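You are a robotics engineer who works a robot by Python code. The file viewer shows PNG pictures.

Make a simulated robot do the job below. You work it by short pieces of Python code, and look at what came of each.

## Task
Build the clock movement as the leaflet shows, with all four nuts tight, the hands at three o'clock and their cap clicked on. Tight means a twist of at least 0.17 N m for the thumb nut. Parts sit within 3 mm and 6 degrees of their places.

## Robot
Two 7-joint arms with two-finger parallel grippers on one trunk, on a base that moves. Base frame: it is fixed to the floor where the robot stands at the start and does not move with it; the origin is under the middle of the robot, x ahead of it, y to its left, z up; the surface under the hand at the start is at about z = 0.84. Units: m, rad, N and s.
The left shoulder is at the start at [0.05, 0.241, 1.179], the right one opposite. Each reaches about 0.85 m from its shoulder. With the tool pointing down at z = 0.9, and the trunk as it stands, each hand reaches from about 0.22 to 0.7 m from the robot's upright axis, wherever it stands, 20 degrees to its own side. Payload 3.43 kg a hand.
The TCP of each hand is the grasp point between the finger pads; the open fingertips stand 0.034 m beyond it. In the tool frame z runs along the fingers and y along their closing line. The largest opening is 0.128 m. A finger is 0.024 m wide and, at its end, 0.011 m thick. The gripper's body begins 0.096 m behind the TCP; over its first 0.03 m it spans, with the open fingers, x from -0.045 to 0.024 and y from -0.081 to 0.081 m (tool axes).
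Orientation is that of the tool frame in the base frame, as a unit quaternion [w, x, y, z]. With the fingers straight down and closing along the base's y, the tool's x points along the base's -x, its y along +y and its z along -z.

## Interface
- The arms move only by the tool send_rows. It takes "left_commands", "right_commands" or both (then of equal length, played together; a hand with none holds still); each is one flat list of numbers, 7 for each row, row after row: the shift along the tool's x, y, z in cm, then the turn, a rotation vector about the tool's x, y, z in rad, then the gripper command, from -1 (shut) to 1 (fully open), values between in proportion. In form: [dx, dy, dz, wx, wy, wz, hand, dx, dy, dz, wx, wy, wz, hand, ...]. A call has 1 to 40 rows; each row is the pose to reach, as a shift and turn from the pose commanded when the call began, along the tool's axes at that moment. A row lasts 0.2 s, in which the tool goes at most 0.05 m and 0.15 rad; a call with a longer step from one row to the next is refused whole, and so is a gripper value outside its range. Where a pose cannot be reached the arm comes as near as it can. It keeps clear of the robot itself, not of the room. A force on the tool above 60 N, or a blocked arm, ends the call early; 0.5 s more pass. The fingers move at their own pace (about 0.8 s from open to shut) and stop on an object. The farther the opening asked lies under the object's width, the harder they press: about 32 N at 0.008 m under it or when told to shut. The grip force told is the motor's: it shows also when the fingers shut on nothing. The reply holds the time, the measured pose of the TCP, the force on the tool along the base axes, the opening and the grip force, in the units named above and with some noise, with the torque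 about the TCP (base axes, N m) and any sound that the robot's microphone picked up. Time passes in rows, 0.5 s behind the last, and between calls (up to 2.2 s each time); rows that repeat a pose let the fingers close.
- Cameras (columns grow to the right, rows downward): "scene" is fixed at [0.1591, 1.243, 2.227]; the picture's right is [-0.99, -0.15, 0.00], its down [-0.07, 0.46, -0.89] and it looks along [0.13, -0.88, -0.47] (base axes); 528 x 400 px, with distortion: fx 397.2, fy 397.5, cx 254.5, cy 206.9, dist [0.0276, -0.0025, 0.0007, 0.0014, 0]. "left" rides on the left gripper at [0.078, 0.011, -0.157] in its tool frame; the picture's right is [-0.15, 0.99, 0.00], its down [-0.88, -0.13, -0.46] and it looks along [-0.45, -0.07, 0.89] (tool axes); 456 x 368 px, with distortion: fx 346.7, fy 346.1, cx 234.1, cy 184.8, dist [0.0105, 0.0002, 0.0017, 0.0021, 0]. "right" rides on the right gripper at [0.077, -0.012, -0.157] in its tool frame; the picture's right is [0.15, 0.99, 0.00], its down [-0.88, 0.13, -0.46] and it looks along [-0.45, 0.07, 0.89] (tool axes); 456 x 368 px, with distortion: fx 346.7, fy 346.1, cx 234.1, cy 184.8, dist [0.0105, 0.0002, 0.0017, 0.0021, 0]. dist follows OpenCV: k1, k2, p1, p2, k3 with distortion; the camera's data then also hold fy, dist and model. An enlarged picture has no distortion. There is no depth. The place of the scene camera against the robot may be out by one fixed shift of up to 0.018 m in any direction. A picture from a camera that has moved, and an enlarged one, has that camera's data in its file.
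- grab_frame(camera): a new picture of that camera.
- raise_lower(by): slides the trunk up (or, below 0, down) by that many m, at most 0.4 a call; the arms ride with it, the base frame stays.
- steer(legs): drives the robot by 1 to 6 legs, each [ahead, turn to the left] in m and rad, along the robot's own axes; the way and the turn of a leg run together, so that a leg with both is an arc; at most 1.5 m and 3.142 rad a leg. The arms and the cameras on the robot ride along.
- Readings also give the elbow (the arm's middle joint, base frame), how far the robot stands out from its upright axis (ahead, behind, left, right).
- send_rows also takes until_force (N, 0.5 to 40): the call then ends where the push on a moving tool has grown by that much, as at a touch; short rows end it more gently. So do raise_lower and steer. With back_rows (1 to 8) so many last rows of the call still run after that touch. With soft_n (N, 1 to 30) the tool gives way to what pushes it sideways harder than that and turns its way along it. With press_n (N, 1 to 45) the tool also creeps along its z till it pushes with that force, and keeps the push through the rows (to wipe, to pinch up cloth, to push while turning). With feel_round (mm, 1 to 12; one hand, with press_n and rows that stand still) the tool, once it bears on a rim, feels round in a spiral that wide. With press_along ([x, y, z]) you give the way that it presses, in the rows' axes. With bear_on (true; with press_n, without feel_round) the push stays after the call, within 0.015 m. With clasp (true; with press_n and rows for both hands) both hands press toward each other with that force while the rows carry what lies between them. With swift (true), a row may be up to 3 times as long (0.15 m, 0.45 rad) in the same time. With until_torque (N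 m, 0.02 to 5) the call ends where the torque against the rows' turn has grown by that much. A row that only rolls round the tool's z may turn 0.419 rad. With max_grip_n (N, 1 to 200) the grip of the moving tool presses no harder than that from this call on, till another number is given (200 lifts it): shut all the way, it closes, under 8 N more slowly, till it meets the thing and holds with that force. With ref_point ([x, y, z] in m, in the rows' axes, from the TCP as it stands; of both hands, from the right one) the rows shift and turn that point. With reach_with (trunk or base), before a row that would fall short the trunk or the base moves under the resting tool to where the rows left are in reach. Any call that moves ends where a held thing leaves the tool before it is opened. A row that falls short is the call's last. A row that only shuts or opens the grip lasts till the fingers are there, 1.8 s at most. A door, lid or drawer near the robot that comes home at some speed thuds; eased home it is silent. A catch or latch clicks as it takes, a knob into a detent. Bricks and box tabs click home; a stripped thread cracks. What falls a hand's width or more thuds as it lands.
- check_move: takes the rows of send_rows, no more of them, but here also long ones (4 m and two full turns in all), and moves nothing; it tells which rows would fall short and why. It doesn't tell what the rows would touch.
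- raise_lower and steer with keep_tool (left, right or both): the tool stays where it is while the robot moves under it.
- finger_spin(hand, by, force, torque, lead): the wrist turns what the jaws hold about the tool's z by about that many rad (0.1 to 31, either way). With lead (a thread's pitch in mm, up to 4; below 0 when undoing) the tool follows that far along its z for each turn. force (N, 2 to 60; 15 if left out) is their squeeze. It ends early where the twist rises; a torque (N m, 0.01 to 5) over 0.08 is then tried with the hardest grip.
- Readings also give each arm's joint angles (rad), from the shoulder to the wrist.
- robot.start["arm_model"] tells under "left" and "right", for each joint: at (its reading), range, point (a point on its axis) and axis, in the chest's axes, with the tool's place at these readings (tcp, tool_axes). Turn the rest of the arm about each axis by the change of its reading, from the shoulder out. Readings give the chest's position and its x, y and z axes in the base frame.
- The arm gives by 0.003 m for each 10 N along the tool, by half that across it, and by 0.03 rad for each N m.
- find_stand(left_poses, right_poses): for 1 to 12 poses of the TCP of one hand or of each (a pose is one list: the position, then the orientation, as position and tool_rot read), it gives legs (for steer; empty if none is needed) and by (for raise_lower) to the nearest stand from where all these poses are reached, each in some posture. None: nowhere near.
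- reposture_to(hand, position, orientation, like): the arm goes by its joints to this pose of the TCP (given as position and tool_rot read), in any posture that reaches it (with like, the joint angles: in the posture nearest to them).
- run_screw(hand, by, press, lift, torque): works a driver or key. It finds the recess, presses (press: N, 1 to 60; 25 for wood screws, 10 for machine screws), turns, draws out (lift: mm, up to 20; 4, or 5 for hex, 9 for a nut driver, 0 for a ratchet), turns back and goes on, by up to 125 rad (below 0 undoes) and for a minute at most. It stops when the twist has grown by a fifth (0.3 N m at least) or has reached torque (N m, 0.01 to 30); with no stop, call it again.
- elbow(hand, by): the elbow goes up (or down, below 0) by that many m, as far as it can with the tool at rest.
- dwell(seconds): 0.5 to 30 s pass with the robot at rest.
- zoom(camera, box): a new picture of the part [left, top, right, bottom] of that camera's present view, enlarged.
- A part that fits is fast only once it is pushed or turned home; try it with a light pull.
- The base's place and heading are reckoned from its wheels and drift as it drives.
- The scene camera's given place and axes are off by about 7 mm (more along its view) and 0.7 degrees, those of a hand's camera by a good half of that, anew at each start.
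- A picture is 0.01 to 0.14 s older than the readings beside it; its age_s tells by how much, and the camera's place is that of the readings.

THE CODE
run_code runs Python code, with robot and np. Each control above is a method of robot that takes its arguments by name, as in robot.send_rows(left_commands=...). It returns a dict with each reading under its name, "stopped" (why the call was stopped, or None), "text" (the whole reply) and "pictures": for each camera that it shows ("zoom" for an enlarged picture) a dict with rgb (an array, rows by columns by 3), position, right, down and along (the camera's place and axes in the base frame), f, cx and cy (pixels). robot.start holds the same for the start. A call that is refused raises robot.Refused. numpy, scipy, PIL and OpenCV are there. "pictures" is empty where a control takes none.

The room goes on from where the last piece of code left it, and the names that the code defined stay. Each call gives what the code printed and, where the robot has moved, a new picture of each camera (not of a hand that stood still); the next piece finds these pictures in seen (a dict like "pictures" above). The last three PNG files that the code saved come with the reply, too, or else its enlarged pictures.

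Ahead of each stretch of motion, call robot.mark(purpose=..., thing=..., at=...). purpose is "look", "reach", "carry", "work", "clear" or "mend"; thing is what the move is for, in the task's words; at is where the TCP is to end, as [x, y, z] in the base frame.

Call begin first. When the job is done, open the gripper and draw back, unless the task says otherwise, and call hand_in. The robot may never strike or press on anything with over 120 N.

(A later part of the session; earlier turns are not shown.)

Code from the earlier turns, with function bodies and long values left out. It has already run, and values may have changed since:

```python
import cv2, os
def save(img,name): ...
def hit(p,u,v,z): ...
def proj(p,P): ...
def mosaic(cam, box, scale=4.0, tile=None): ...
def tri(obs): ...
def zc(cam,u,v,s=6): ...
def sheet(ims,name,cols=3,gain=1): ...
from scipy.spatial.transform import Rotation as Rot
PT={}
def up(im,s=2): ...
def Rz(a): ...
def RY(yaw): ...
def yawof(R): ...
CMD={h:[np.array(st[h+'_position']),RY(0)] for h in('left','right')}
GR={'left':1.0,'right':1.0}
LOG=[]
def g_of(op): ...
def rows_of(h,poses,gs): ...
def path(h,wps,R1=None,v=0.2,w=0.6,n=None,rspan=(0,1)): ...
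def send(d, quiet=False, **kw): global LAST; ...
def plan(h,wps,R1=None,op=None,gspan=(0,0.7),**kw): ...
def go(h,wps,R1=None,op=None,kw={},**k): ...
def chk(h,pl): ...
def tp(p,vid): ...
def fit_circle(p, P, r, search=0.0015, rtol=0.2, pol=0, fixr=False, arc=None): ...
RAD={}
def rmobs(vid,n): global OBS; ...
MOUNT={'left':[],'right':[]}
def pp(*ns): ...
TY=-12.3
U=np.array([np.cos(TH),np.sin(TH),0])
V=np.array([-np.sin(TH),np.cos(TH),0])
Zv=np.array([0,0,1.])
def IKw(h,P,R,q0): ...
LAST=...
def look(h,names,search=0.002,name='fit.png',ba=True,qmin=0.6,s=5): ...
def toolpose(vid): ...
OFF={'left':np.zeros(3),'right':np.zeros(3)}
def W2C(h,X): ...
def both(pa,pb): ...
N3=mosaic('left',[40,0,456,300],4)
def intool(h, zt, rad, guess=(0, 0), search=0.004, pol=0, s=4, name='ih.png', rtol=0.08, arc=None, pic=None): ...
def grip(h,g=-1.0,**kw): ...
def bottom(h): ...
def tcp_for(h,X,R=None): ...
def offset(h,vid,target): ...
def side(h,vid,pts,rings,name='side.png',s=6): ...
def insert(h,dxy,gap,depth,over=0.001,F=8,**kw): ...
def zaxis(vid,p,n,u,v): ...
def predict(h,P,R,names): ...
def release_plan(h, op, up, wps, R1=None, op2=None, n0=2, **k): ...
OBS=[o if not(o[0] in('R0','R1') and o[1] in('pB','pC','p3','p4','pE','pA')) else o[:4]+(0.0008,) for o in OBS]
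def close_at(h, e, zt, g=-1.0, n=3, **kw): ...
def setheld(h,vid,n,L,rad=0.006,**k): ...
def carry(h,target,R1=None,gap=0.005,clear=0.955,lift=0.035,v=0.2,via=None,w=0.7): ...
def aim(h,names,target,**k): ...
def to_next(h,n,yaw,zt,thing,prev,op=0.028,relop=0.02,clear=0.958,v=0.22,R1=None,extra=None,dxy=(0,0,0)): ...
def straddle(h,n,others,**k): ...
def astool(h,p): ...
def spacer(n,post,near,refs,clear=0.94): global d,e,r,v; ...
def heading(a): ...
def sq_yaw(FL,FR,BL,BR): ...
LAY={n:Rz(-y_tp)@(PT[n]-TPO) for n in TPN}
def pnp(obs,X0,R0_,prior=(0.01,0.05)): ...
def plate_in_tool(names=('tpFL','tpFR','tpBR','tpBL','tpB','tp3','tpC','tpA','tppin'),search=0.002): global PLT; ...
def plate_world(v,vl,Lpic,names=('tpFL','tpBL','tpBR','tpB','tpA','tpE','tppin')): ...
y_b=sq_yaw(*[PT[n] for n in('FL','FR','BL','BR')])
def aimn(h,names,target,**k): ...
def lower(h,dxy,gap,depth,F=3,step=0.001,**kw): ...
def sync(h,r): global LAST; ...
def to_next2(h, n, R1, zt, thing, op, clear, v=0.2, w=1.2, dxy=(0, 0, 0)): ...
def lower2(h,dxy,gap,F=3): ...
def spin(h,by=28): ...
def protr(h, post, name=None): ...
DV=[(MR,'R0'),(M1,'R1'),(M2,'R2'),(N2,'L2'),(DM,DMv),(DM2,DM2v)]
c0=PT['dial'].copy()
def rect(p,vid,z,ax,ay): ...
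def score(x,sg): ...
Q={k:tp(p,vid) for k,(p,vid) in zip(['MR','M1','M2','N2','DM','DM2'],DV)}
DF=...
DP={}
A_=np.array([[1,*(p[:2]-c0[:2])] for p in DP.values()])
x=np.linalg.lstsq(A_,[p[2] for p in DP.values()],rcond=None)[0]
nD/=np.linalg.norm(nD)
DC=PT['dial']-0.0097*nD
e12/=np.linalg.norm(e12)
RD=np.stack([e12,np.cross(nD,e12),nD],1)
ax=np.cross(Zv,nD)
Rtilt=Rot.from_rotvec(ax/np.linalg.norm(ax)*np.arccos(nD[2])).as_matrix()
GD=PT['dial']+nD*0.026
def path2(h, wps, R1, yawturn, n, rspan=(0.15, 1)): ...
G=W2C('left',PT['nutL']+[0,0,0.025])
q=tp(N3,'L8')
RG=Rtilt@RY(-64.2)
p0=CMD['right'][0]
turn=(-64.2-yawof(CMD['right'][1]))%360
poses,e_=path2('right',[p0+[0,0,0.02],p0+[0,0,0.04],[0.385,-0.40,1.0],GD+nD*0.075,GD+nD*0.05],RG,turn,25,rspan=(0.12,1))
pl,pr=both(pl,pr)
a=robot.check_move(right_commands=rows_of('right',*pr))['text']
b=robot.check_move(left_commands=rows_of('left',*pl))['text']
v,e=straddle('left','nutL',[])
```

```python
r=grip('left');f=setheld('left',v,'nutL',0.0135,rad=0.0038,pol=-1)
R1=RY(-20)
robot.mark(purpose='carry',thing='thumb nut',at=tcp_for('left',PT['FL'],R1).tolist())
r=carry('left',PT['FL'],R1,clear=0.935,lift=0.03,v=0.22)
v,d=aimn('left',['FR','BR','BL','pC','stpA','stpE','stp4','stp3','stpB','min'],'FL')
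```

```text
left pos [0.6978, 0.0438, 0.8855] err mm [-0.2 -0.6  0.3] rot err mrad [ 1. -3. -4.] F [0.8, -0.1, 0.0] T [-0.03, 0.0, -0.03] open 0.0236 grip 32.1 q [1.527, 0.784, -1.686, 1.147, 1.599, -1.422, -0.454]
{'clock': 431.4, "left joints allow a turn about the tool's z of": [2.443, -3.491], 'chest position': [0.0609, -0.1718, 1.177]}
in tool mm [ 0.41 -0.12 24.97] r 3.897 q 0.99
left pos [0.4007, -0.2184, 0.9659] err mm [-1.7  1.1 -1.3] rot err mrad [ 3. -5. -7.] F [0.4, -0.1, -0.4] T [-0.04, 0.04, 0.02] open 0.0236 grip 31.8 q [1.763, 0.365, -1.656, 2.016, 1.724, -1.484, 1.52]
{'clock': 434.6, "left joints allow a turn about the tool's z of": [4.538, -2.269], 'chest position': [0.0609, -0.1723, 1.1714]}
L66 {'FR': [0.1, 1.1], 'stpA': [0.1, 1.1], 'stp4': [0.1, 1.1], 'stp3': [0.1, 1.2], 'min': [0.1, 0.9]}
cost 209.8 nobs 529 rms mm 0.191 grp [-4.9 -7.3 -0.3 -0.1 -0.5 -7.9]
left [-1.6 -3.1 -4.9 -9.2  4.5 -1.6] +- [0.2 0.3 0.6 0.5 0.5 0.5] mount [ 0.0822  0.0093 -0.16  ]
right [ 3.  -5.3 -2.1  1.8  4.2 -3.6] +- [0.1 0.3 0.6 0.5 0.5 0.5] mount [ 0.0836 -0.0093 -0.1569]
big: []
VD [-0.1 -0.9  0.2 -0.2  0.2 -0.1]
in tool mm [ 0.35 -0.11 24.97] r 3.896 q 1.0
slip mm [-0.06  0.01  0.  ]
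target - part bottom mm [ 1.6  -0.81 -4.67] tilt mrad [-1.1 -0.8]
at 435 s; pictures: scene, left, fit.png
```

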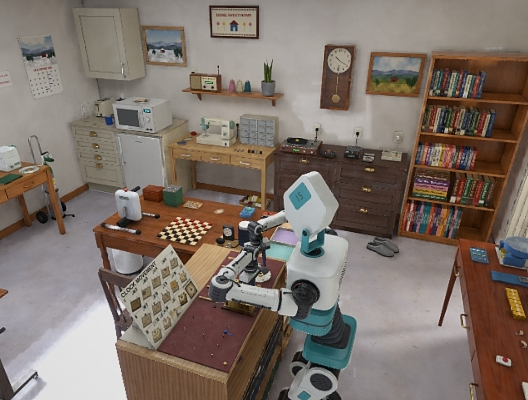

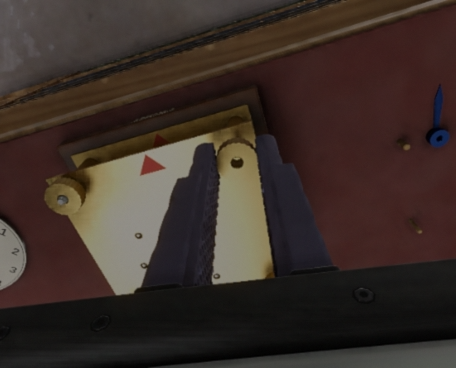

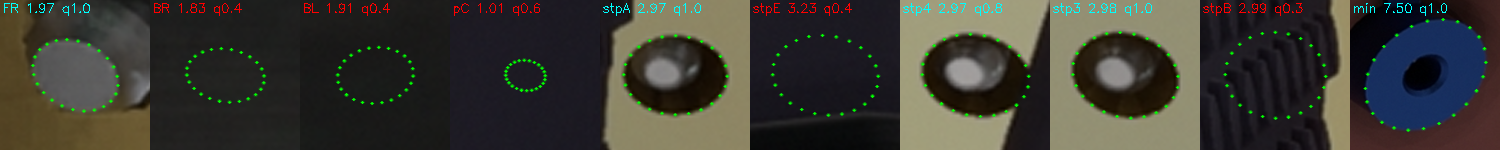

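```python
r=lower2('left',d[:2],-d[2])
v,d=aimn('left',['FR','stpA','stp4','stp3','min'],'FL')
```

```text
left pos [0.4039, -0.2191, 0.949] err mm [0. 0. 0.] rot err mrad [ 4. -3. -7.] F [0.2, -0.5, -0.1] T [0.0, 0.0, 0.01] open 0.0233 grip 32.4 q [1.728, 0.361, -1.686, 2.014, 1.679, -1.459, 1.52]
{'stopped': "stopped in row 12 (left hand): the force on the tool changed by as much as was asked; the commanded pose now lies on the row's line, as far along as the tool got", 'clock': 437.6, "left joints allow a turn about the tool's z of": [4.538, -2.269], 'chest position': [0.0609, -0.1724, 1.1714], 'stopped in row 12 (left hand)': "the force on the tool changed by as much as was asked; the commanded pose now lies on the row's line, as far along as the tool got"}
went down mm 16.9 gap 4.7
L67 {'FR': [1.1, 0.1], 'stp4': [1.4, 0.1], 'stp3': [1.4, 0.2], 'min': [1.6, 1.1]}
cost 211.8 nobs 533 rms mm 0.19 grp [-4.9 -7.2 -0.3 -0.1 -0.5 -7.9]
left [-1.6 -3.1 -4.9 -9.2  4.5 -1.5] +- [0.2 0.3 0.6 0.5 0.5 0.5] mount [ 0.0822  0.0093 -0.16  ]
right [ 3.  -5.3 -2.1  1.8  4.2 -3.6] +- [0.1 0.3 0.6 0.5 0.5 0.5] mount [ 0.0836 -0.0093 -0.1569]
big: []
VD [-0.8 -0.6 -0.7 -0.5  0.9  0.1]
in tool mm [ 0.39 -0.13 24.97] r 3.881 q 1.0
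slip mm [ 0.04 -0.01  0.  ]
target - part bottom mm [-0.12 -0.   13.77] tilt mrad [-1.8 -0.6]
at 438 s; pictures: scene, left, fit.png
```

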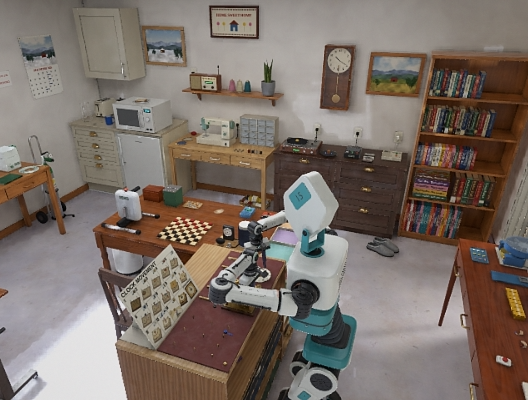

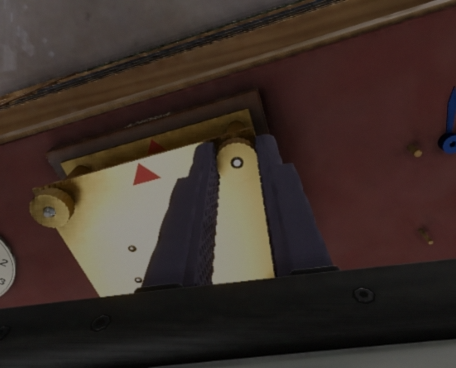

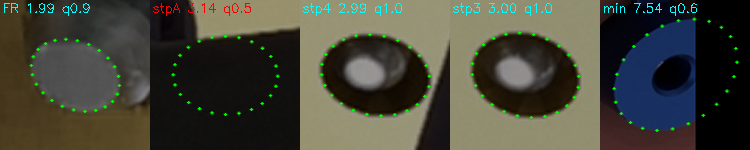

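```python
r=spin('left')
v=protr('left','FL','s1.png')
```

```text
513.1 [0.4033, -0.219, 0.9461] [1.37, 0.349, -1.353, 2.019, 1.463, -1.785, -1.564] 0.0375 fingers rolled: 19.286
strokes: 9
stopped: the twist at the wrist rose to the torque asked for
yaw 162.97811482839893 tilt [ 0.002  -0.0003]
L68 {'FL': [1.9, -2.1], 'stp3': [1.3, -2.5]}
FL tip above nut mm [(np.float64(3.27), np.float64(0.9))] 0.74
at 513 s; pictures: scene, left, s1.png
```

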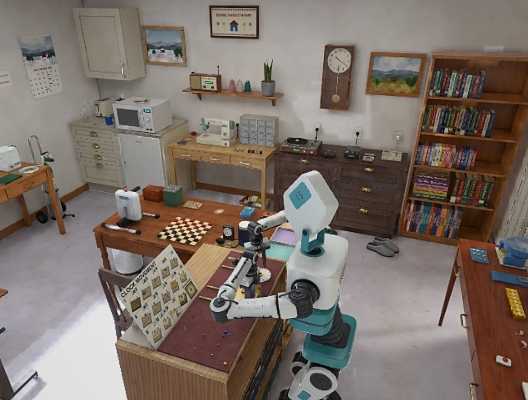

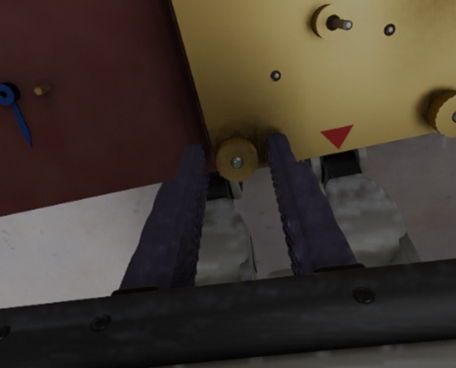

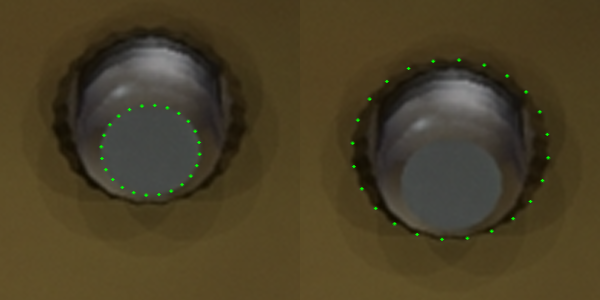

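```python
OBS=[o for o in OBS if o[0]!='L68']
print(set(k for l in LOG for k in l if not k.startswith(('left_','right_'))))
print([l['text'] for l in LOG if 'sound' in l['text'] or 'heard' in l['text']])
v=look('left',['FL','stp3','stpB','pC','min','FR'],search=0.004,name='f1.png',ba=False,qmin=0.5)
MZ=zc('left',30,115,4);MZv=v;save(np.clip(up(MZ['rgb'])*1.7,0,255).astype(np.uint8),'s1.png')
```

```text
{'stopped in row 12 (right hand)', 'stopped in row 11 (right hand)', 'strokes', 'fingers rolled', 'stopped in row 12 (left hand)', 'trunk travel left (down, up)', 'stopped in row 19 (right hand)', 'stopped', "left joints allow a turn about the tool's z of", "right joints allow a turn about the tool's z of", 'stands out', 'text', 'robot x, y, heading', 'chest axes', 'clock', 'chest position'}
[]
L69 {'FL': [1.5, -2.4], 'stp3': [1.3, -2.5], 'stpB': [1.4, -2.5], 'pC': [1.4, -2.5]}
at 513 s; pictures: f1.png, s1.png
```

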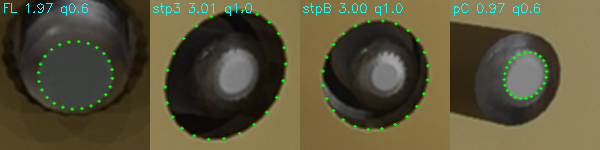

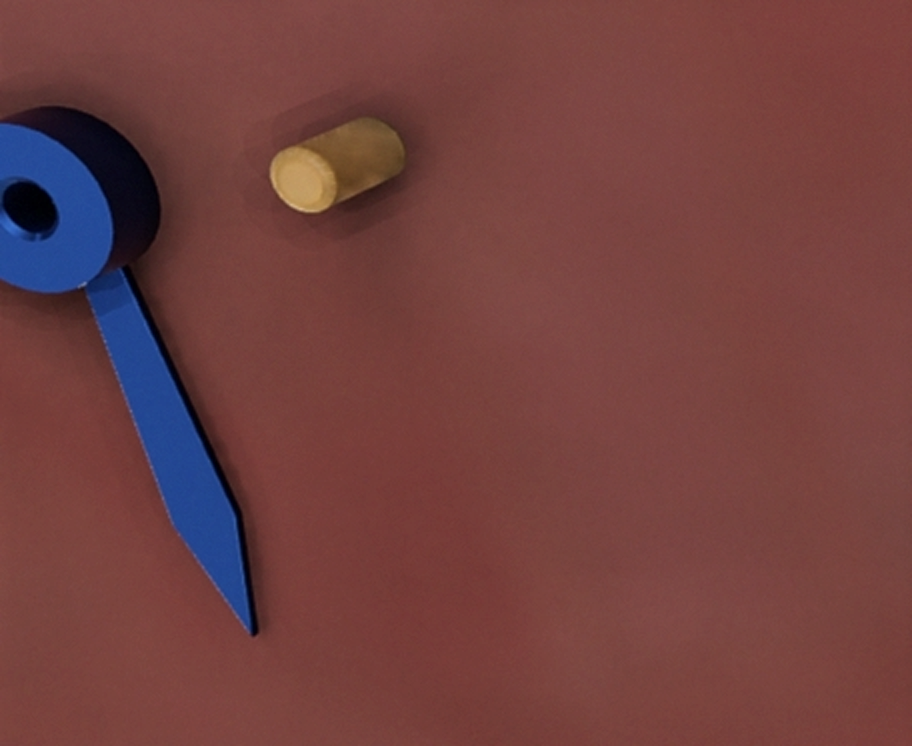

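```python
q=tp(MZ,v);print((hit(q,30/2,208/2,PT['min'][2])-PT['min'])*1e3,(hit(q,250/2,632/2,PT['min_tip'][2])-PT['min_tip'])*1e3)
pp('min','min_tip','hour','hour_tip','cap','pC','stppin')
print(((np.array(MOUNT['left'])[-4:]-np.mean(MOUNT['left'],0))*1e3).round(1))
print('pegs',[ (n,((PT[n]-PT['min'])[:2]*1e3).round(1),round(heading(PT[n]-PT['min']),1)) for n in('sp1','sp2')],heading(PT['min_tip']-PT['min']),heading(PT['hour_tip']-PT['hour']))
```

```text
[ 1.1775 -2.9722  0.    ] [ 1.3222 -2.4554  0.    ]
min [ 0.4966 -0.0789  0.8553] [0.2 0.2 0.6]
min_tip [ 0.4555 -0.0649  0.8482] [0.3 0.3 0.8]
hour [ 0.584  -0.2382  0.8552] [0.2 0.1 0.6]
hour_tip [ 0.5928 -0.2664  0.849 ] [0.9 0.4 1.5]
cap [0.4617 0.0979 0.8588] [0.3 0.3 0.8]
pC [ 0.4502 -0.2932  0.9442] [0.2 0.1 0.6]
stppin [ 0.49   -0.3007  0.9128] [ 97.5  73.4 274. ]
[[-0.9  0.7 -0.7  2.   1.9 -0.7]
 [-0.2  0.1  0.1  0.1  1.  -0. ]
 [ 1.4  2.6  0.3  0.6 -0.4  0.7]
 [ 1.4  2.6  0.3  0.6 -0.4  0.7]]
pegs [('sp1', array([ -8.8, -27.3]), np.float64(-107.8)), ('sp2', array([ 3.4, 29.4]), np.float64(83.3))] 161.16952414959178 -72.68162337198878
at 513 s; pictures: none, as the robot has not moved
```

```python
OBS=[o for o in OBS if o[0]!='L69']
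def inframe(q,X,R):
    o=dict(q);o.update(position=R.T@(q['position']-X),right=R.T@q['right'],down=R.T@q['down'],along=R.T@q['along']);return o
STP=0.00015;gg=np.arange(-400,401)*STP;TX,TY_=np.meshgrid(gg,gg)
def drect(q):
    uv=proj(q,np.stack([TX,TY_,0*TX],-1)).astype(np.float32);return cv2.remap(q['rgb'].astype(np.float32).mean(-1),uv[...,0],uv[...,1],cv2.INTER_CUBIC)
qd=inframe(Q['M2'],DC,RD)
for k in('M2','N2','MR'):
    qq_=inframe(Q[k],DC,RD);f=fit_circle(qq_,[0,0,0],0.0556,search=0.001,rtol=0.015,pol=1);h_=fit_circle(qq_,[0.04,0,0],0.0028,search=0.001,rtol=0.1,pol=-1);c_=fit_circle(qq_,[0,0,0.0097],0.014,search=0.001,rtol=0.04)
    print(k,(f['P']*1e3).round(2),round(f['r']*1e3,2),f['q'].round(2),'hole',(h_['P']*1e3).round(2),round(h_['r']*1e3,2),'collar',(c_['P']*1e3).round(2),round(c_['r']*1e3,2),c_['q'].round(2))
TEM=drect(qd)
def dial_pose(q,X,R,iters=2,name='dp.png',search=0.004):
    for it in range(iters):
        qf=inframe(q,X,R);im=drect(qf);obs=[];vis=np.clip(im,0,255).astype(np.uint8)[...,None].repeat(3,-1)
        for k in range(12):
            a=-np.radians(30*k);c=np.array([np.cos(a),np.sin(a)])*0.0478;i,j=int(round(c[1]/STP))+400,int(round(c[0]/STP))+400;w=34;s=int((search if it==0 else 0.0012)/STP)
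            t=TEM[i-w:i+w+1,j-w:j+w+1];S_=im[max(i-w-s,0):i+w+s+1,max(j-w-s,0):j+w+s+1]
            if S_.shape!=(2*(w+s)+1,)*2: continue
            m=cv2.matchTemplate(S_,t,cv2.TM_CCOEFF_NORMED);a_,b_=np.unravel_index(m.argmax(),m.shape)
            if m.max()<0.8 or not(0<a_<2*s and 0<b_<2*s): continue
            sub=lambda l,c_,r_:0.5*(l-r_)/(l-2*c_+r_)
            dy=a_-s+sub(m[a_-1,b_],m[a_,b_],m[a_+1,b_]);dx=b_-s+sub(m[a_,b_-1],m[a_,b_],m[a_,b_+1])
            L=np.array([(j-400)*STP,(i-400)*STP,0]);obs.append((q,proj(qf,L+[dx*STP,dy*STP,0]),L-DOFF));cv2.circle(vis,(int(j+dx),int(i+dy)),4,(0,255,0),-1)
        c_=fit_circle(qf,[0,0,0.0098],0.014,search=search if it==0 else 0.001,rtol=0.03)
        if c_ and c_['q']>0.6: obs.append((q,proj(qf,c_['P']),np.array([0,0,0.0098])))
        X,R=pnp(obs,X,R)
    print(len(obs),'features; collar',None if c_ is None else ((c_['P']*1e3).round(2),round(c_['r']*1e3,2),round(c_['q'],2)));save(vis[::-1],name);return X,R
f=fit_circle(qd,[0,0,0],0.0556,search=0.001,rtol=0.015,pol=1);DOFF=f['P'].copy()
p=robot.grab_frame(camera='right')['pictures']['right'];Dz=mosaic('right',[140,45,320,215],4)
Rt=CMD['right'][1];Pt=np.array(LAST['right_position'])
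DX,DR=dial_pose(astool('right',Dz),Rt.T@(DC-Pt),Rt.T@RD)
print('dial in tool',DX*1e3,'normal',DR[:,2],'12 dir',DR[:,0])
```

```text
M2 [0.04 0.17 0.  ] 56.05 0.96 hole [40.02  0.21  0.  ] 2.86 collar [0.21 0.03 9.7 ] 13.95 0.83
N2 [0.31 0.05 0.  ] 55.96 1.0 hole [40.17  0.1   0.  ] 2.89 collar [0.06 0.14 9.7 ] 13.99 1.0
MR [0.21 0.07 0.  ] 56.08 0.88 hole [40.19  0.05  0.  ] 2.88 collar [0.09 0.05 9.7 ] 14.01 1.0
pnp change mm/mrad [-0.35  1.24 -1.19 -9.78 -3.33  0.72] res 1.5
pnp change mm/mrad [-0.   -0.    0.   -0.42  0.   -0.06] res 1.5
10 features; collar (array([-0.01, -0.1 ,  9.8 ]), np.float64(13.99), np.float64(1.0))
dial in tool [-0.7663 -0.0827 85.7187] normal [ 0.0033 -0.0102 -0.9999] 12 dir [1.     0.0042 0.0033]
at 513 s; pictures: dp.png
```

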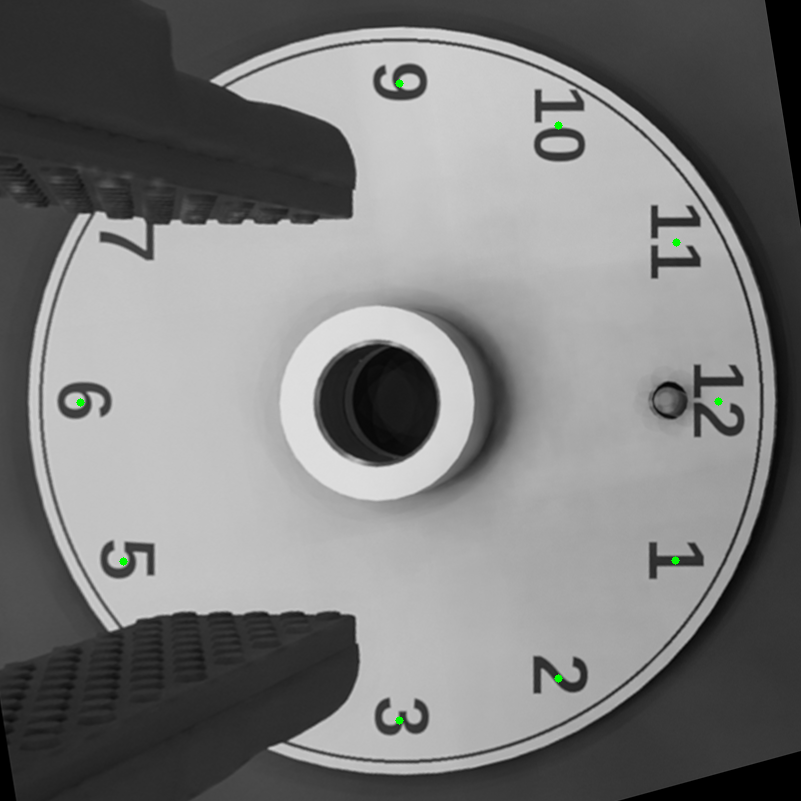

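```python
p0,Rc=CMD['right'];nT=-DR[:,2];ax=np.cross([0,0,1.],nT);dR=Rot.from_rotvec(ax).as_matrix();R1=Rc@dR
G=p0+Rc@DX-R1@np.array([0,0,0.036])
OFF['left']=np.array([-0.0003,-0.0003,0.0]);pL=CMD['left'][0];GM=W2C('left',PT['min']+[0,0,0.029])
pl=plan('left',[pL+[0,0,0.015],pL+[0,0,0.03],[0.44,-0.165,0.98],GM+[-0.004,-0.006,0.06],GM+[0,0,0.04]],RY(161.2),op=0.023,v=0.12,gspan=(0.25,0.9))
pr=plan('right',[G],R1,n=len(pl[0]))
a=robot.check_move(right_commands=rows_of('right',*pr))['text'];b=robot.check_move(left_commands=rows_of('left',*pl))['text'];print(a,b,len(pl[0]))
assert 'every row' in a and 'every row' in b
robot.mark(purpose='reach',thing='dial',at=G.tolist())
r=send({'left':pl,'right':pr})
Dz=mosaic('right',[110,40,350,260],3.5)
DX,DR=dial_pose(astool('right',Dz),np.array([0,0,0.036]),dR.T@DR);print('dial in tool',DX*1e3,'normal',DR[:,2],'12 dir',DR[:,0])
```

```text
every row is in reach every row is in reach 13
left pos [0.4961, -0.0782, 0.9236] err mm [-0.8  0.4 -0.7] rot err mrad [0. 0. 7.] F [0.6, 0.6, 0.8] T [-0.01, 0.03, -0.04] open 0.0235 grip 0.1 q [1.401, 0.853, -1.428, 2.033, 1.48, -1.634, -2.059]
right pos [0.3925, -0.51, 0.8916] err mm [-0.   0.4 -1.1] rot err mrad [-1.  5. -2.] F [-0.1, 0.3, 0.1] T [0.0, -0.02, 0.03] open 0.0454 grip 0.0 q [1.412, 0.923, -1.545, 1.981, -1.703, 1.637, -1.194]
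{'clock': 516.5, "left joints allow a turn about the tool's z of": [0.873, -5.061], "right joints allow a turn about the tool's z of": [4.189, -1.745], 'chest position': [0.0604, -0.1723, 1.1767]}
pnp change mm/mrad [-0.22 -0.24  0.01 -2.63 -0.46 -1.1 ] res 2.1
pnp change mm/mrad [ 0.    0.    0.    0.19 -0.09  0.05] res 2.1
10 features; collar (array([-0.01, -0.13,  9.8 ]), np.float64(14.01), np.float64(1.0))
dial in tool [-0.2197 -0.2417 36.0136] normal [ 0.0005 -0.0024 -1.    ] 12 dir [1.     0.0031 0.0005]
at 517 s; pictures: scene, right, left, dp.png
```

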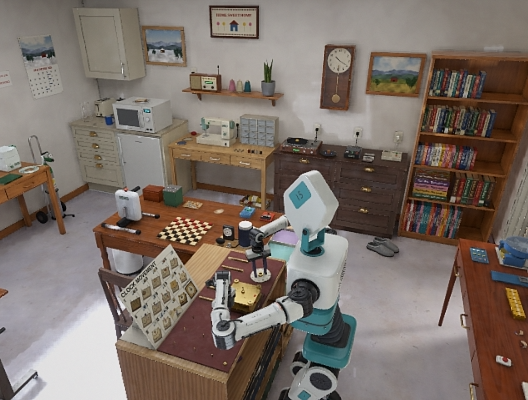

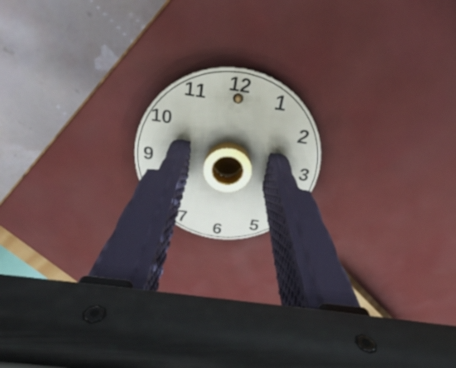

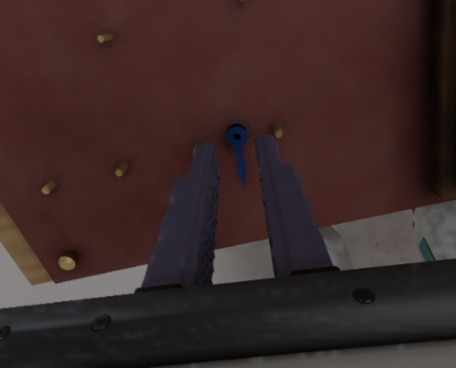

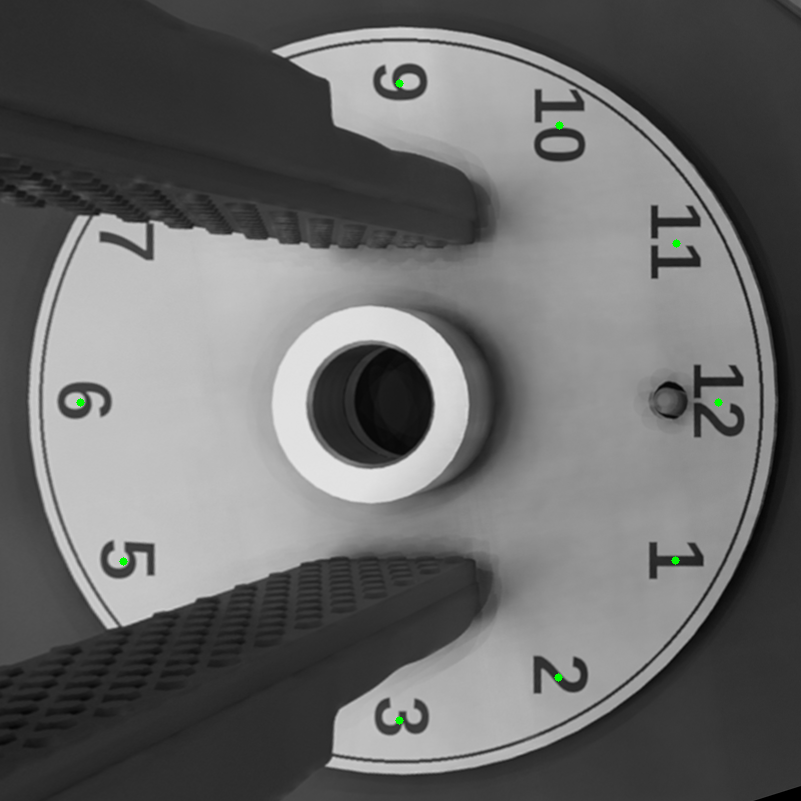

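```python
r=grip('right')
Dz=mosaic('right',[110,40,350,260],3.5);DX,DR=dial_pose(astool('right',Dz),DX,DR);print('dial in tool',DX*1e3,'normal',DR[:,2],'12 dir',DR[:,0])
rmobs('R51','stppin');PT['stppin']=np.mean([PT['stpA'],PT['stpE']],0)*0+PT['stpB']+Rz(y_b)@(LAY['tppin']-LAY['tpB']);PLC=PT['stpB']+Rz(y_b)@(-LAY['tpB']);print(PLC,PT['stppin'],PT['pC'])
R1=Rz(y_b)@DR.T;print(yawof(R1),R1[:,2])
T=PLC+[0,0,0.0141+0.003+0.005]-R1@DX;p0=CMD['right'][0];print(T)
turn=-((yawof(CMD['right'][1])-yawof(R1))%360);print(turn)
poses,e_=path2('right',[p0+[0,0,0.02],p0+[0,0,0.05],[p0[0]+0.008,p0[1]+0.035,0.995],[T[0]-0.004,T[1]-0.02,1.002],[T[0],T[1],0.988],T],R1,turn,28,rspan=(0.18,0.9))
pr=(poses,[-1.0]*len(poses));a=robot.check_move(right_commands=rows_of('right',*pr))['text'];print(a);assert 'every row' in a
print(np.array([np.r_[p,yawof(R_)] for p,R_ in poses])[::2])
```

```text
right pos [0.3925, -0.51, 0.8916] err mm [-0.   0.4 -1.1] rot err mrad [-1.  5. -2.] F [-0.9, -0.4, -1.1] T [0.01, -0.02, 0.0] open 0.027 grip 32.0 q [1.412, 0.923, -1.545, 1.981, -1.703, 1.637, -1.194]
{'clock': 517.5, "right joints allow a turn about the tool's z of": [4.189, -1.745], 'chest position': [0.0604, -0.1723, 1.1767]}
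pnp change mm/mrad [-0.01  0.03 -0.02  0.22 -0.35  0.17] res 2.4
pnp change mm/mrad [ 0.   -0.   -0.   -0.08 -0.12 -0.04] res 2.5
9 features; collar (array([-0.01, -0.15,  9.8 ]), np.float64(14.01), np.float64(0.94))
dial in tool [-0.2287 -0.215  35.9862] normal [ 0.001  -0.0023 -1.    ] 12 dir [1.     0.0032 0.001 ]
[ 0.4504 -0.2926  0.9071] [ 0.4896 -0.3012  0.9137] [ 0.4502 -0.2932  0.9442]
168.00497870879937 [ 0.0015  0.002  -1.    ]
[ 0.4505 -0.2929  0.9652]
-127.97053120993624
every row is in reach
[[   0.3925   -0.5104    0.8938  -64.0245]
 [   0.3925   -0.5104    0.9029  -64.0245]
 [   0.3925   -0.5104    0.9211  -64.0245]
 [   0.3926   -0.5099    0.9485  -67.7988]
 [   0.3955   -0.497     0.9772  -79.44  ]
 [   0.4012   -0.4727    0.9954  -95.3174]
 [   0.4097   -0.442     0.9982 -111.2294]
 [   0.4189   -0.4115    0.9999 -127.1578]
 [   0.4281   -0.381     1.001  -143.0766]
 [   0.4369   -0.3504    1.0017 -158.9563]
 [   0.445    -0.3195    1.002  -174.7784]
 [   0.4501   -0.2953    0.993   172.7316]
 [   0.4505   -0.2929    0.9755  168.044 ]
 [   0.4505   -0.2929    0.9664  168.005 ]]
at 518 s; pictures: scene, right, dp.png
```

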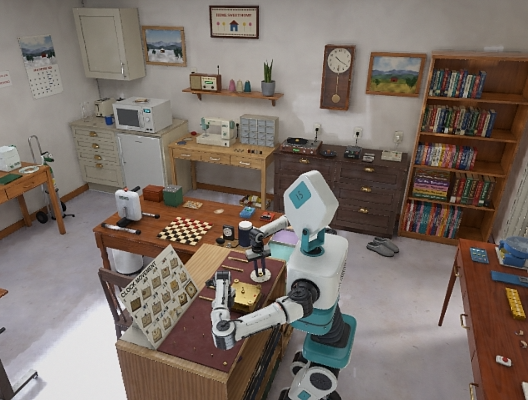

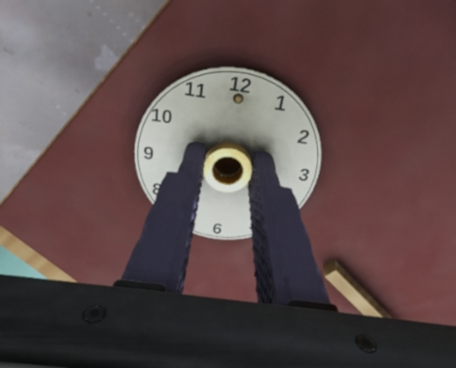

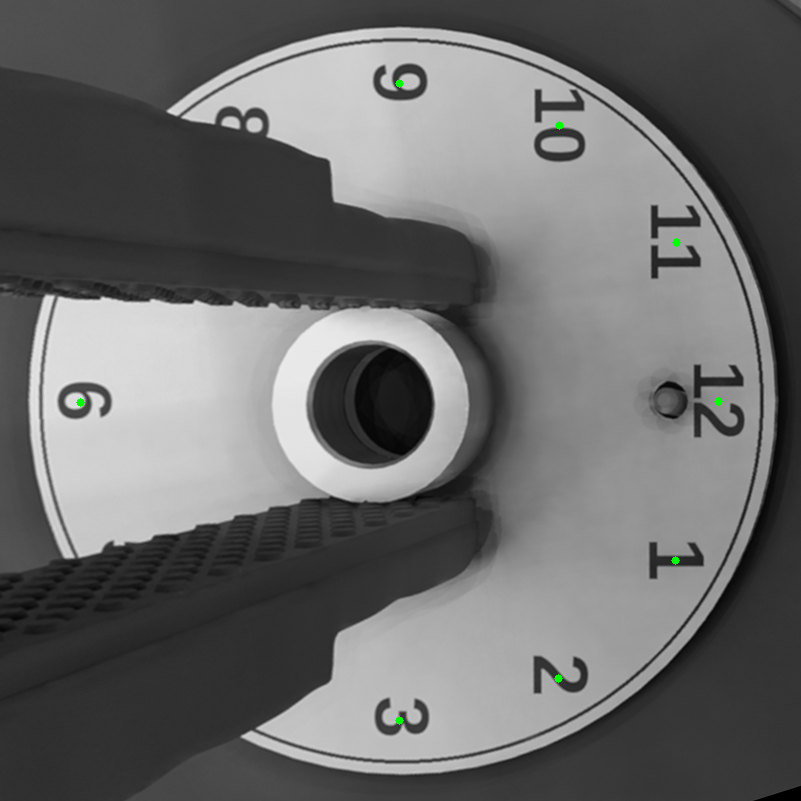

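```python
robot.mark(purpose='carry',thing='dial',at=(T-[0,0,0.019]).tolist())
r=send({'right':pr})
Dz=mosaic('right',[110,40,350,260],3.5);DX,DR=dial_pose(astool('right',Dz),DX,DR);print('dial in tool',DX*1e3,'normal',DR[:,2],'12 dir',DR[:,0])
v=look('right',['BR','BL','FL','FR','pC'],search=0.003,name='f1.png')
def dial_err(v):
    Pt,Rt=toolpose(v);X=Pt+Rt@DX;R=Rt@DR;rv=Rot.from_matrix(R@Rz(-y_b)).as_rotvec();print('dial - plate centre mm',((X-PLC)*1e3).round(2),'rot mrad',(rv*1e3).round(1));return X,rv
X,rv=dial_err(v)
```

```text
right pos [0.4512, -0.2922, 0.9652] err mm [ 0.7  0.7 -0. ] rot err mrad [-2.  3.  1.] F [0.1, -0.5, 0.0] T [0.01, -0.01, 0.03] open 0.027 grip 31.7 q [1.674, 0.321, -1.606, 1.763, -1.473, 1.55, 1.412]
{'clock': 523.4, "right joints allow a turn about the tool's z of": [1.571, -4.363], 'chest position': [0.0602, -0.172, 1.1752]}
pnp change mm/mrad [ 0.06 -0.   -0.05 -0.43  0.8  -0.14] res 2.1
pnp change mm/mrad [-0.01  0.    0.03  0.47 -0.33  0.13] res 2.0
9 features; collar (array([-0.04, -0.13,  9.8 ]), np.float64(13.97), np.float64(0.82))
dial in tool [-0.1836 -0.2146 35.9651] normal [ 0.0005 -0.0023 -1.    ] 12 dir [1.     0.0032 0.0005]
R70 {'BR': [0.8, -0.5], 'BL': [0.9, -0.9], 'FL': [1.4, -0.9]}
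cost 213.6 nobs 535 rms mm 0.19 grp [-4.9 -7.3 -0.3 -0.1 -0.5 -7.9]
left [-1.7 -3.  -4.9 -9.2  4.4 -1.6] +- [0.2 0.3 0.6 0.5 0.5 0.5] mount [ 0.0822  0.0094 -0.16  ]
right [ 2.9 -5.3 -2.1  1.7  4.1 -3.7] +- [0.1 0.3 0.6 0.4 0.5 0.5] mount [ 0.0836 -0.0093 -0.1569]
big: []
VD [-0.5  0.4  0.6  0.7  0.8  0.9]
dial - plate centre mm [ 0.32  0.01 22.14] rot mrad [-1.1  4.6  2. ]
at 523 s; pictures: scene, right, dp.png, f1.png
```

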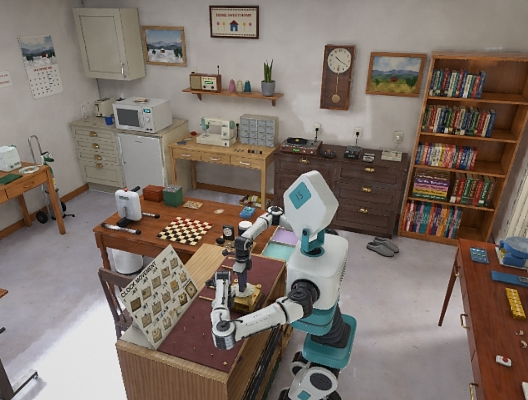

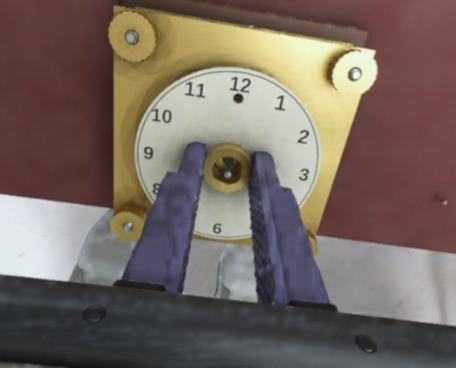

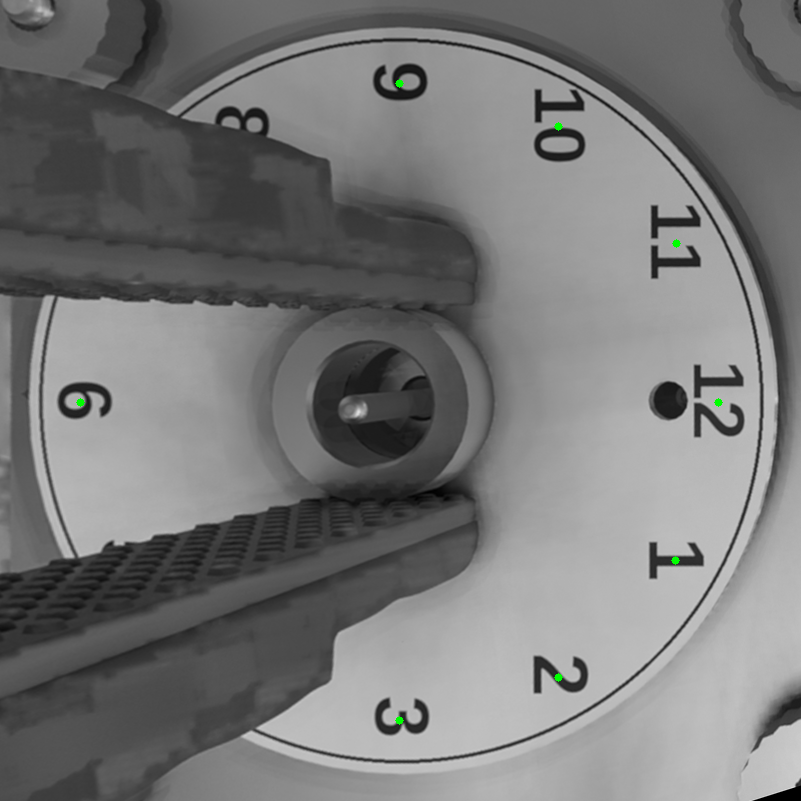

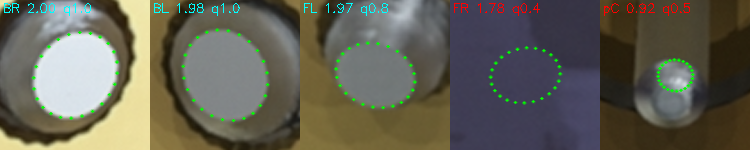

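```python
r=insert('right',(PLC-X)[:2],0.005,0.0141,over=0.0015,F=7)
Dz=mosaic('right',[110,40,350,260],3.5);DX,DR=dial_pose(astool('right',Dz),DX,DR)
v=look('right',['BR','BL','FL','pC'],search=0.003,name='f1.png')
X,rv=dial_err(v)
```

```text
right pos [0.4509, -0.2905, 0.9459] err mm [0.7 2.4 1.3] rot err mrad [-2.  3. -1.] F [-0.7, -0.1, 4.6] T [0.17, 0.02, 0.02] open 0.027 grip 32.4 q [1.642, 0.318, -1.632, 1.765, -1.508, 1.522, 1.415]
{'clock': 526.0, "right joints allow a turn about the tool's z of": [1.571, -4.363], 'chest position': [0.06, -0.172, 1.1753]}
went down mm 19.3 of 19.1
pnp change mm/mrad [-0.04  0.    0.01  0.3  -0.01  0.05] res 2.2
pnp change mm/mrad [ 0.   -0.    0.   -0.25  0.03 -0.1 ] res 2.3
9 features; collar (array([-0.05, -0.14,  9.8 ]), np.float64(13.97), np.float64(0.76))
R71 {'BR': [-0.5, -1.4], 'BL': [-0.3, -1.5], 'FL': [-0.2, -1.1]}
cost 217.6 nobs 538 rms mm 0.189 grp [-4.9 -7.3 -0.3 -0.1 -0.5 -8. ]
left [-1.7 -3.  -4.9 -9.2  4.4 -1.6] +- [0.2 0.3 0.6 0.5 0.5 0.5] mount [ 0.0822  0.0093 -0.16  ]
right [ 2.8 -5.3 -2.1  1.8  4.1 -3.8] +- [0.1 0.3 0.6 0.4 0.5 0.5] mount [ 0.0836 -0.0093 -0.1569]
big: []
VD [ 0.3  1.2 -0.   0.8 -0.4  1.9]
dial - plate centre mm [0.39 0.53 2.87] rot mrad [-0.5  4.   1.4]
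at 526 s; pictures: scene, right, dp.png, f1.png
```

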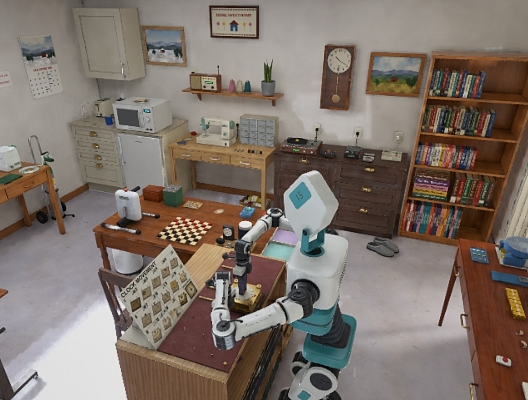

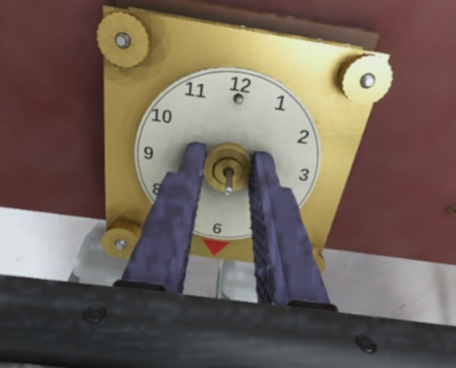

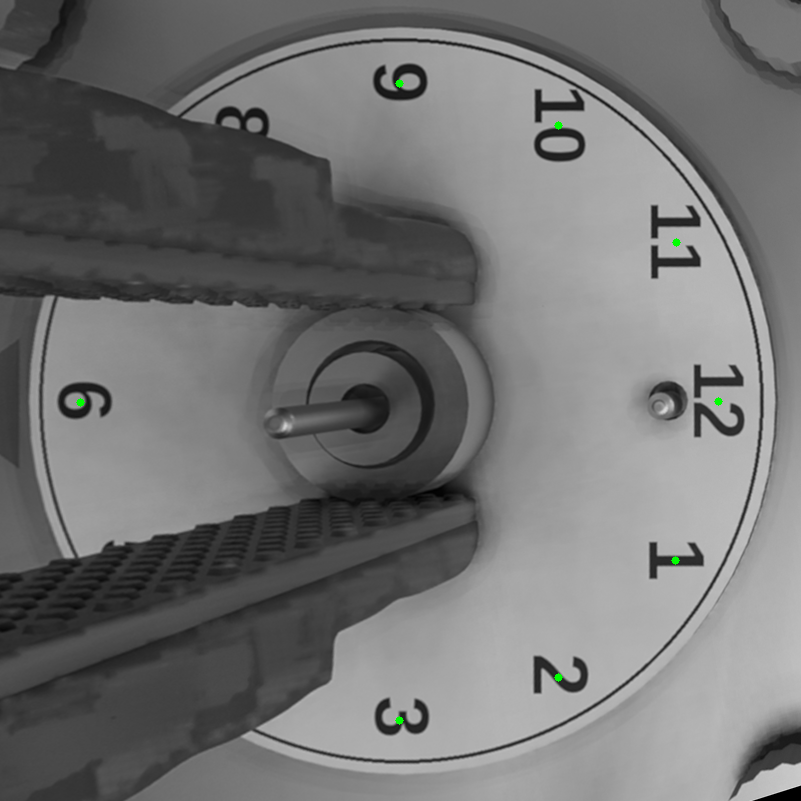

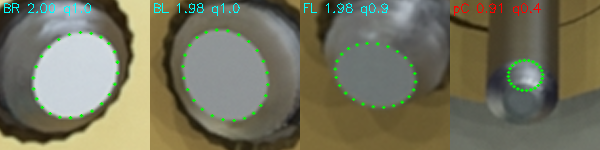

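```python
RAD['cap']=(0.004,0)
vl,e=straddle('left','min',['cap'])
f=intool('left',e[2],0.0075,guess=e[:2],s=5,rtol=0.03)
Zm=zc('left',240,155,4);save(np.clip(up(Zm['rgb'])*1.8,0,255).astype(np.uint8),'s1.png')
Zc=zc('left',67,262,8);save(np.clip(up(Zc['rgb'])*1.5,0,255).astype(np.uint8),'s2.png')
```

```text
L72 {'min': [0.2, -0.9], 'cap': [-0.3, -0.5]}
cost 218.7 nobs 540 rms mm 0.19 grp [-4.9 -7.3 -0.3 -0.1 -0.5 -8. ]
left [-1.8 -2.9 -4.8 -9.2  4.4 -1.5] +- [0.2 0.3 0.5 0.5 0.5 0.5] mount [ 0.0822  0.0093 -0.1599]
right [ 2.8 -5.3 -2.   1.8  4.1 -3.8] +- [0.1 0.3 0.6 0.4 0.5 0.5] mount [ 0.0836 -0.0093 -0.1569]
big: []
VD [-0.2  0.7 -0.1  0.1  0.  -0.7]
part in tool mm [ 0.44  0.09 68.61] seen
in tool mm [ 0.46  0.09 68.61] r 7.495 q 1.0
at 526 s; pictures: ih.png, s1.png, s2.png
```

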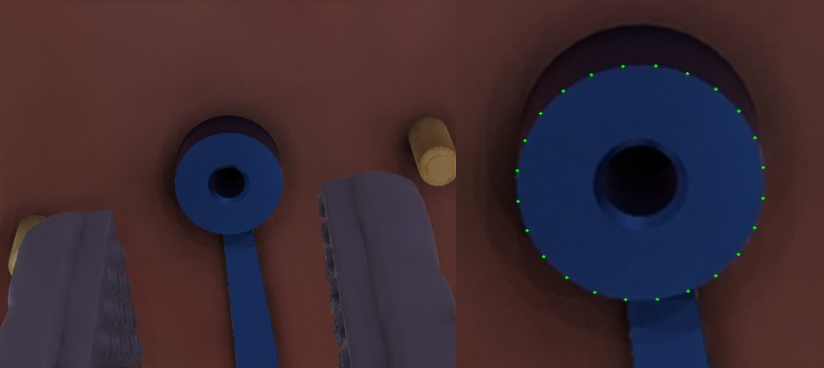

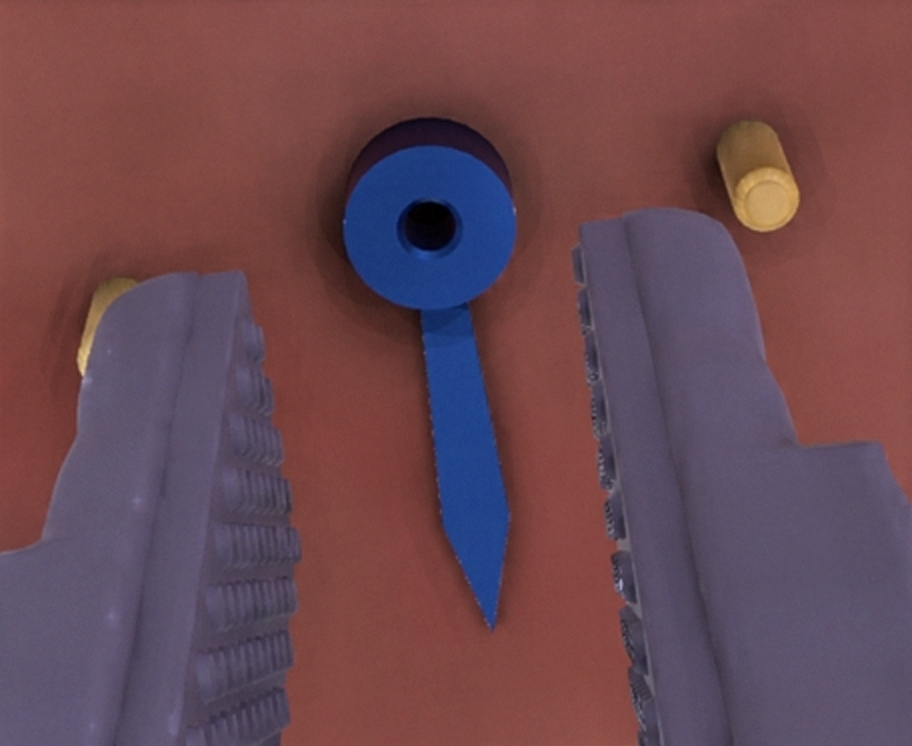

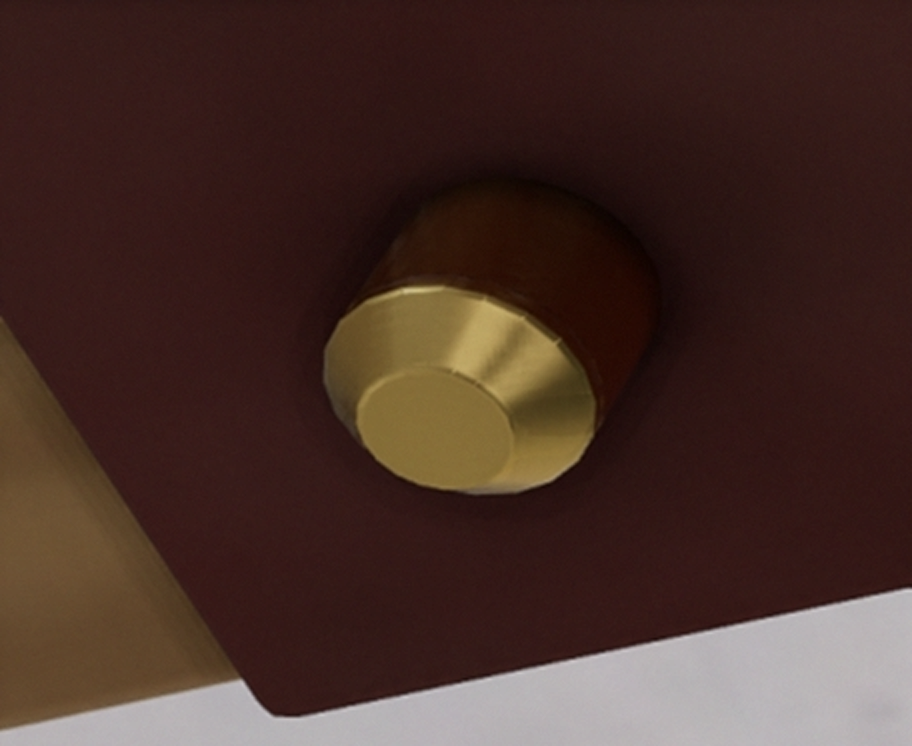

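```python
p0,Rc=CMD['left'];G=p0+Rc@(f['P']-[0,0,0.028])
robot.mark(purpose='reach',thing='minute hand',at=G.tolist())
r=go('left',[G],v=0.06)
vl,e=straddle('left','min',[],name=None)
f=intool('left',e[2],0.0075,guess=e[:2],s=5,rtol=0.03)
```

```text
left pos [0.4956, -0.0789, 0.8824] err mm [-1.7 -0.1 -1.3] rot err mrad [ 2. -0.  7.] F [-0.2, -0.5, -0.5] T [0.05, 0.0, 0.0] open 0.0235 grip 0.1 q [1.328, 0.846, -1.47, 2.014, 1.393, -1.567, -2.068]
{'clock': 527.4, "left joints allow a turn about the tool's z of": [0.873, -5.236], 'chest position': [0.0599, -0.1719, 1.1752]}
L73 {'min': [0.7, -1.4]}
cost 220.3 nobs 541 rms mm 0.19 grp [-4.9 -7.3 -0.3 -0.1 -0.5 -8. ]
left [-1.8 -2.9 -4.7 -9.2  4.4 -1.5] +- [0.2 0.3 0.5 0.5 0.5 0.5] mount [ 0.0822  0.0093 -0.1599]
right [ 2.8 -5.2 -2.   1.8  4.1 -3.7] +- [0.1 0.3 0.5 0.4 0.4 0.5] mount [ 0.0835 -0.0093 -0.1568]
big: []
VD [-0.4  1.   0.3  0.6  0.3 -0.2]
part in tool mm [-0.28 -0.36 29.05] seen
in tool mm [-0.29 -0.35 29.05] r 7.521 q 0.99
at 527 s; pictures: scene, left, ih.png
```

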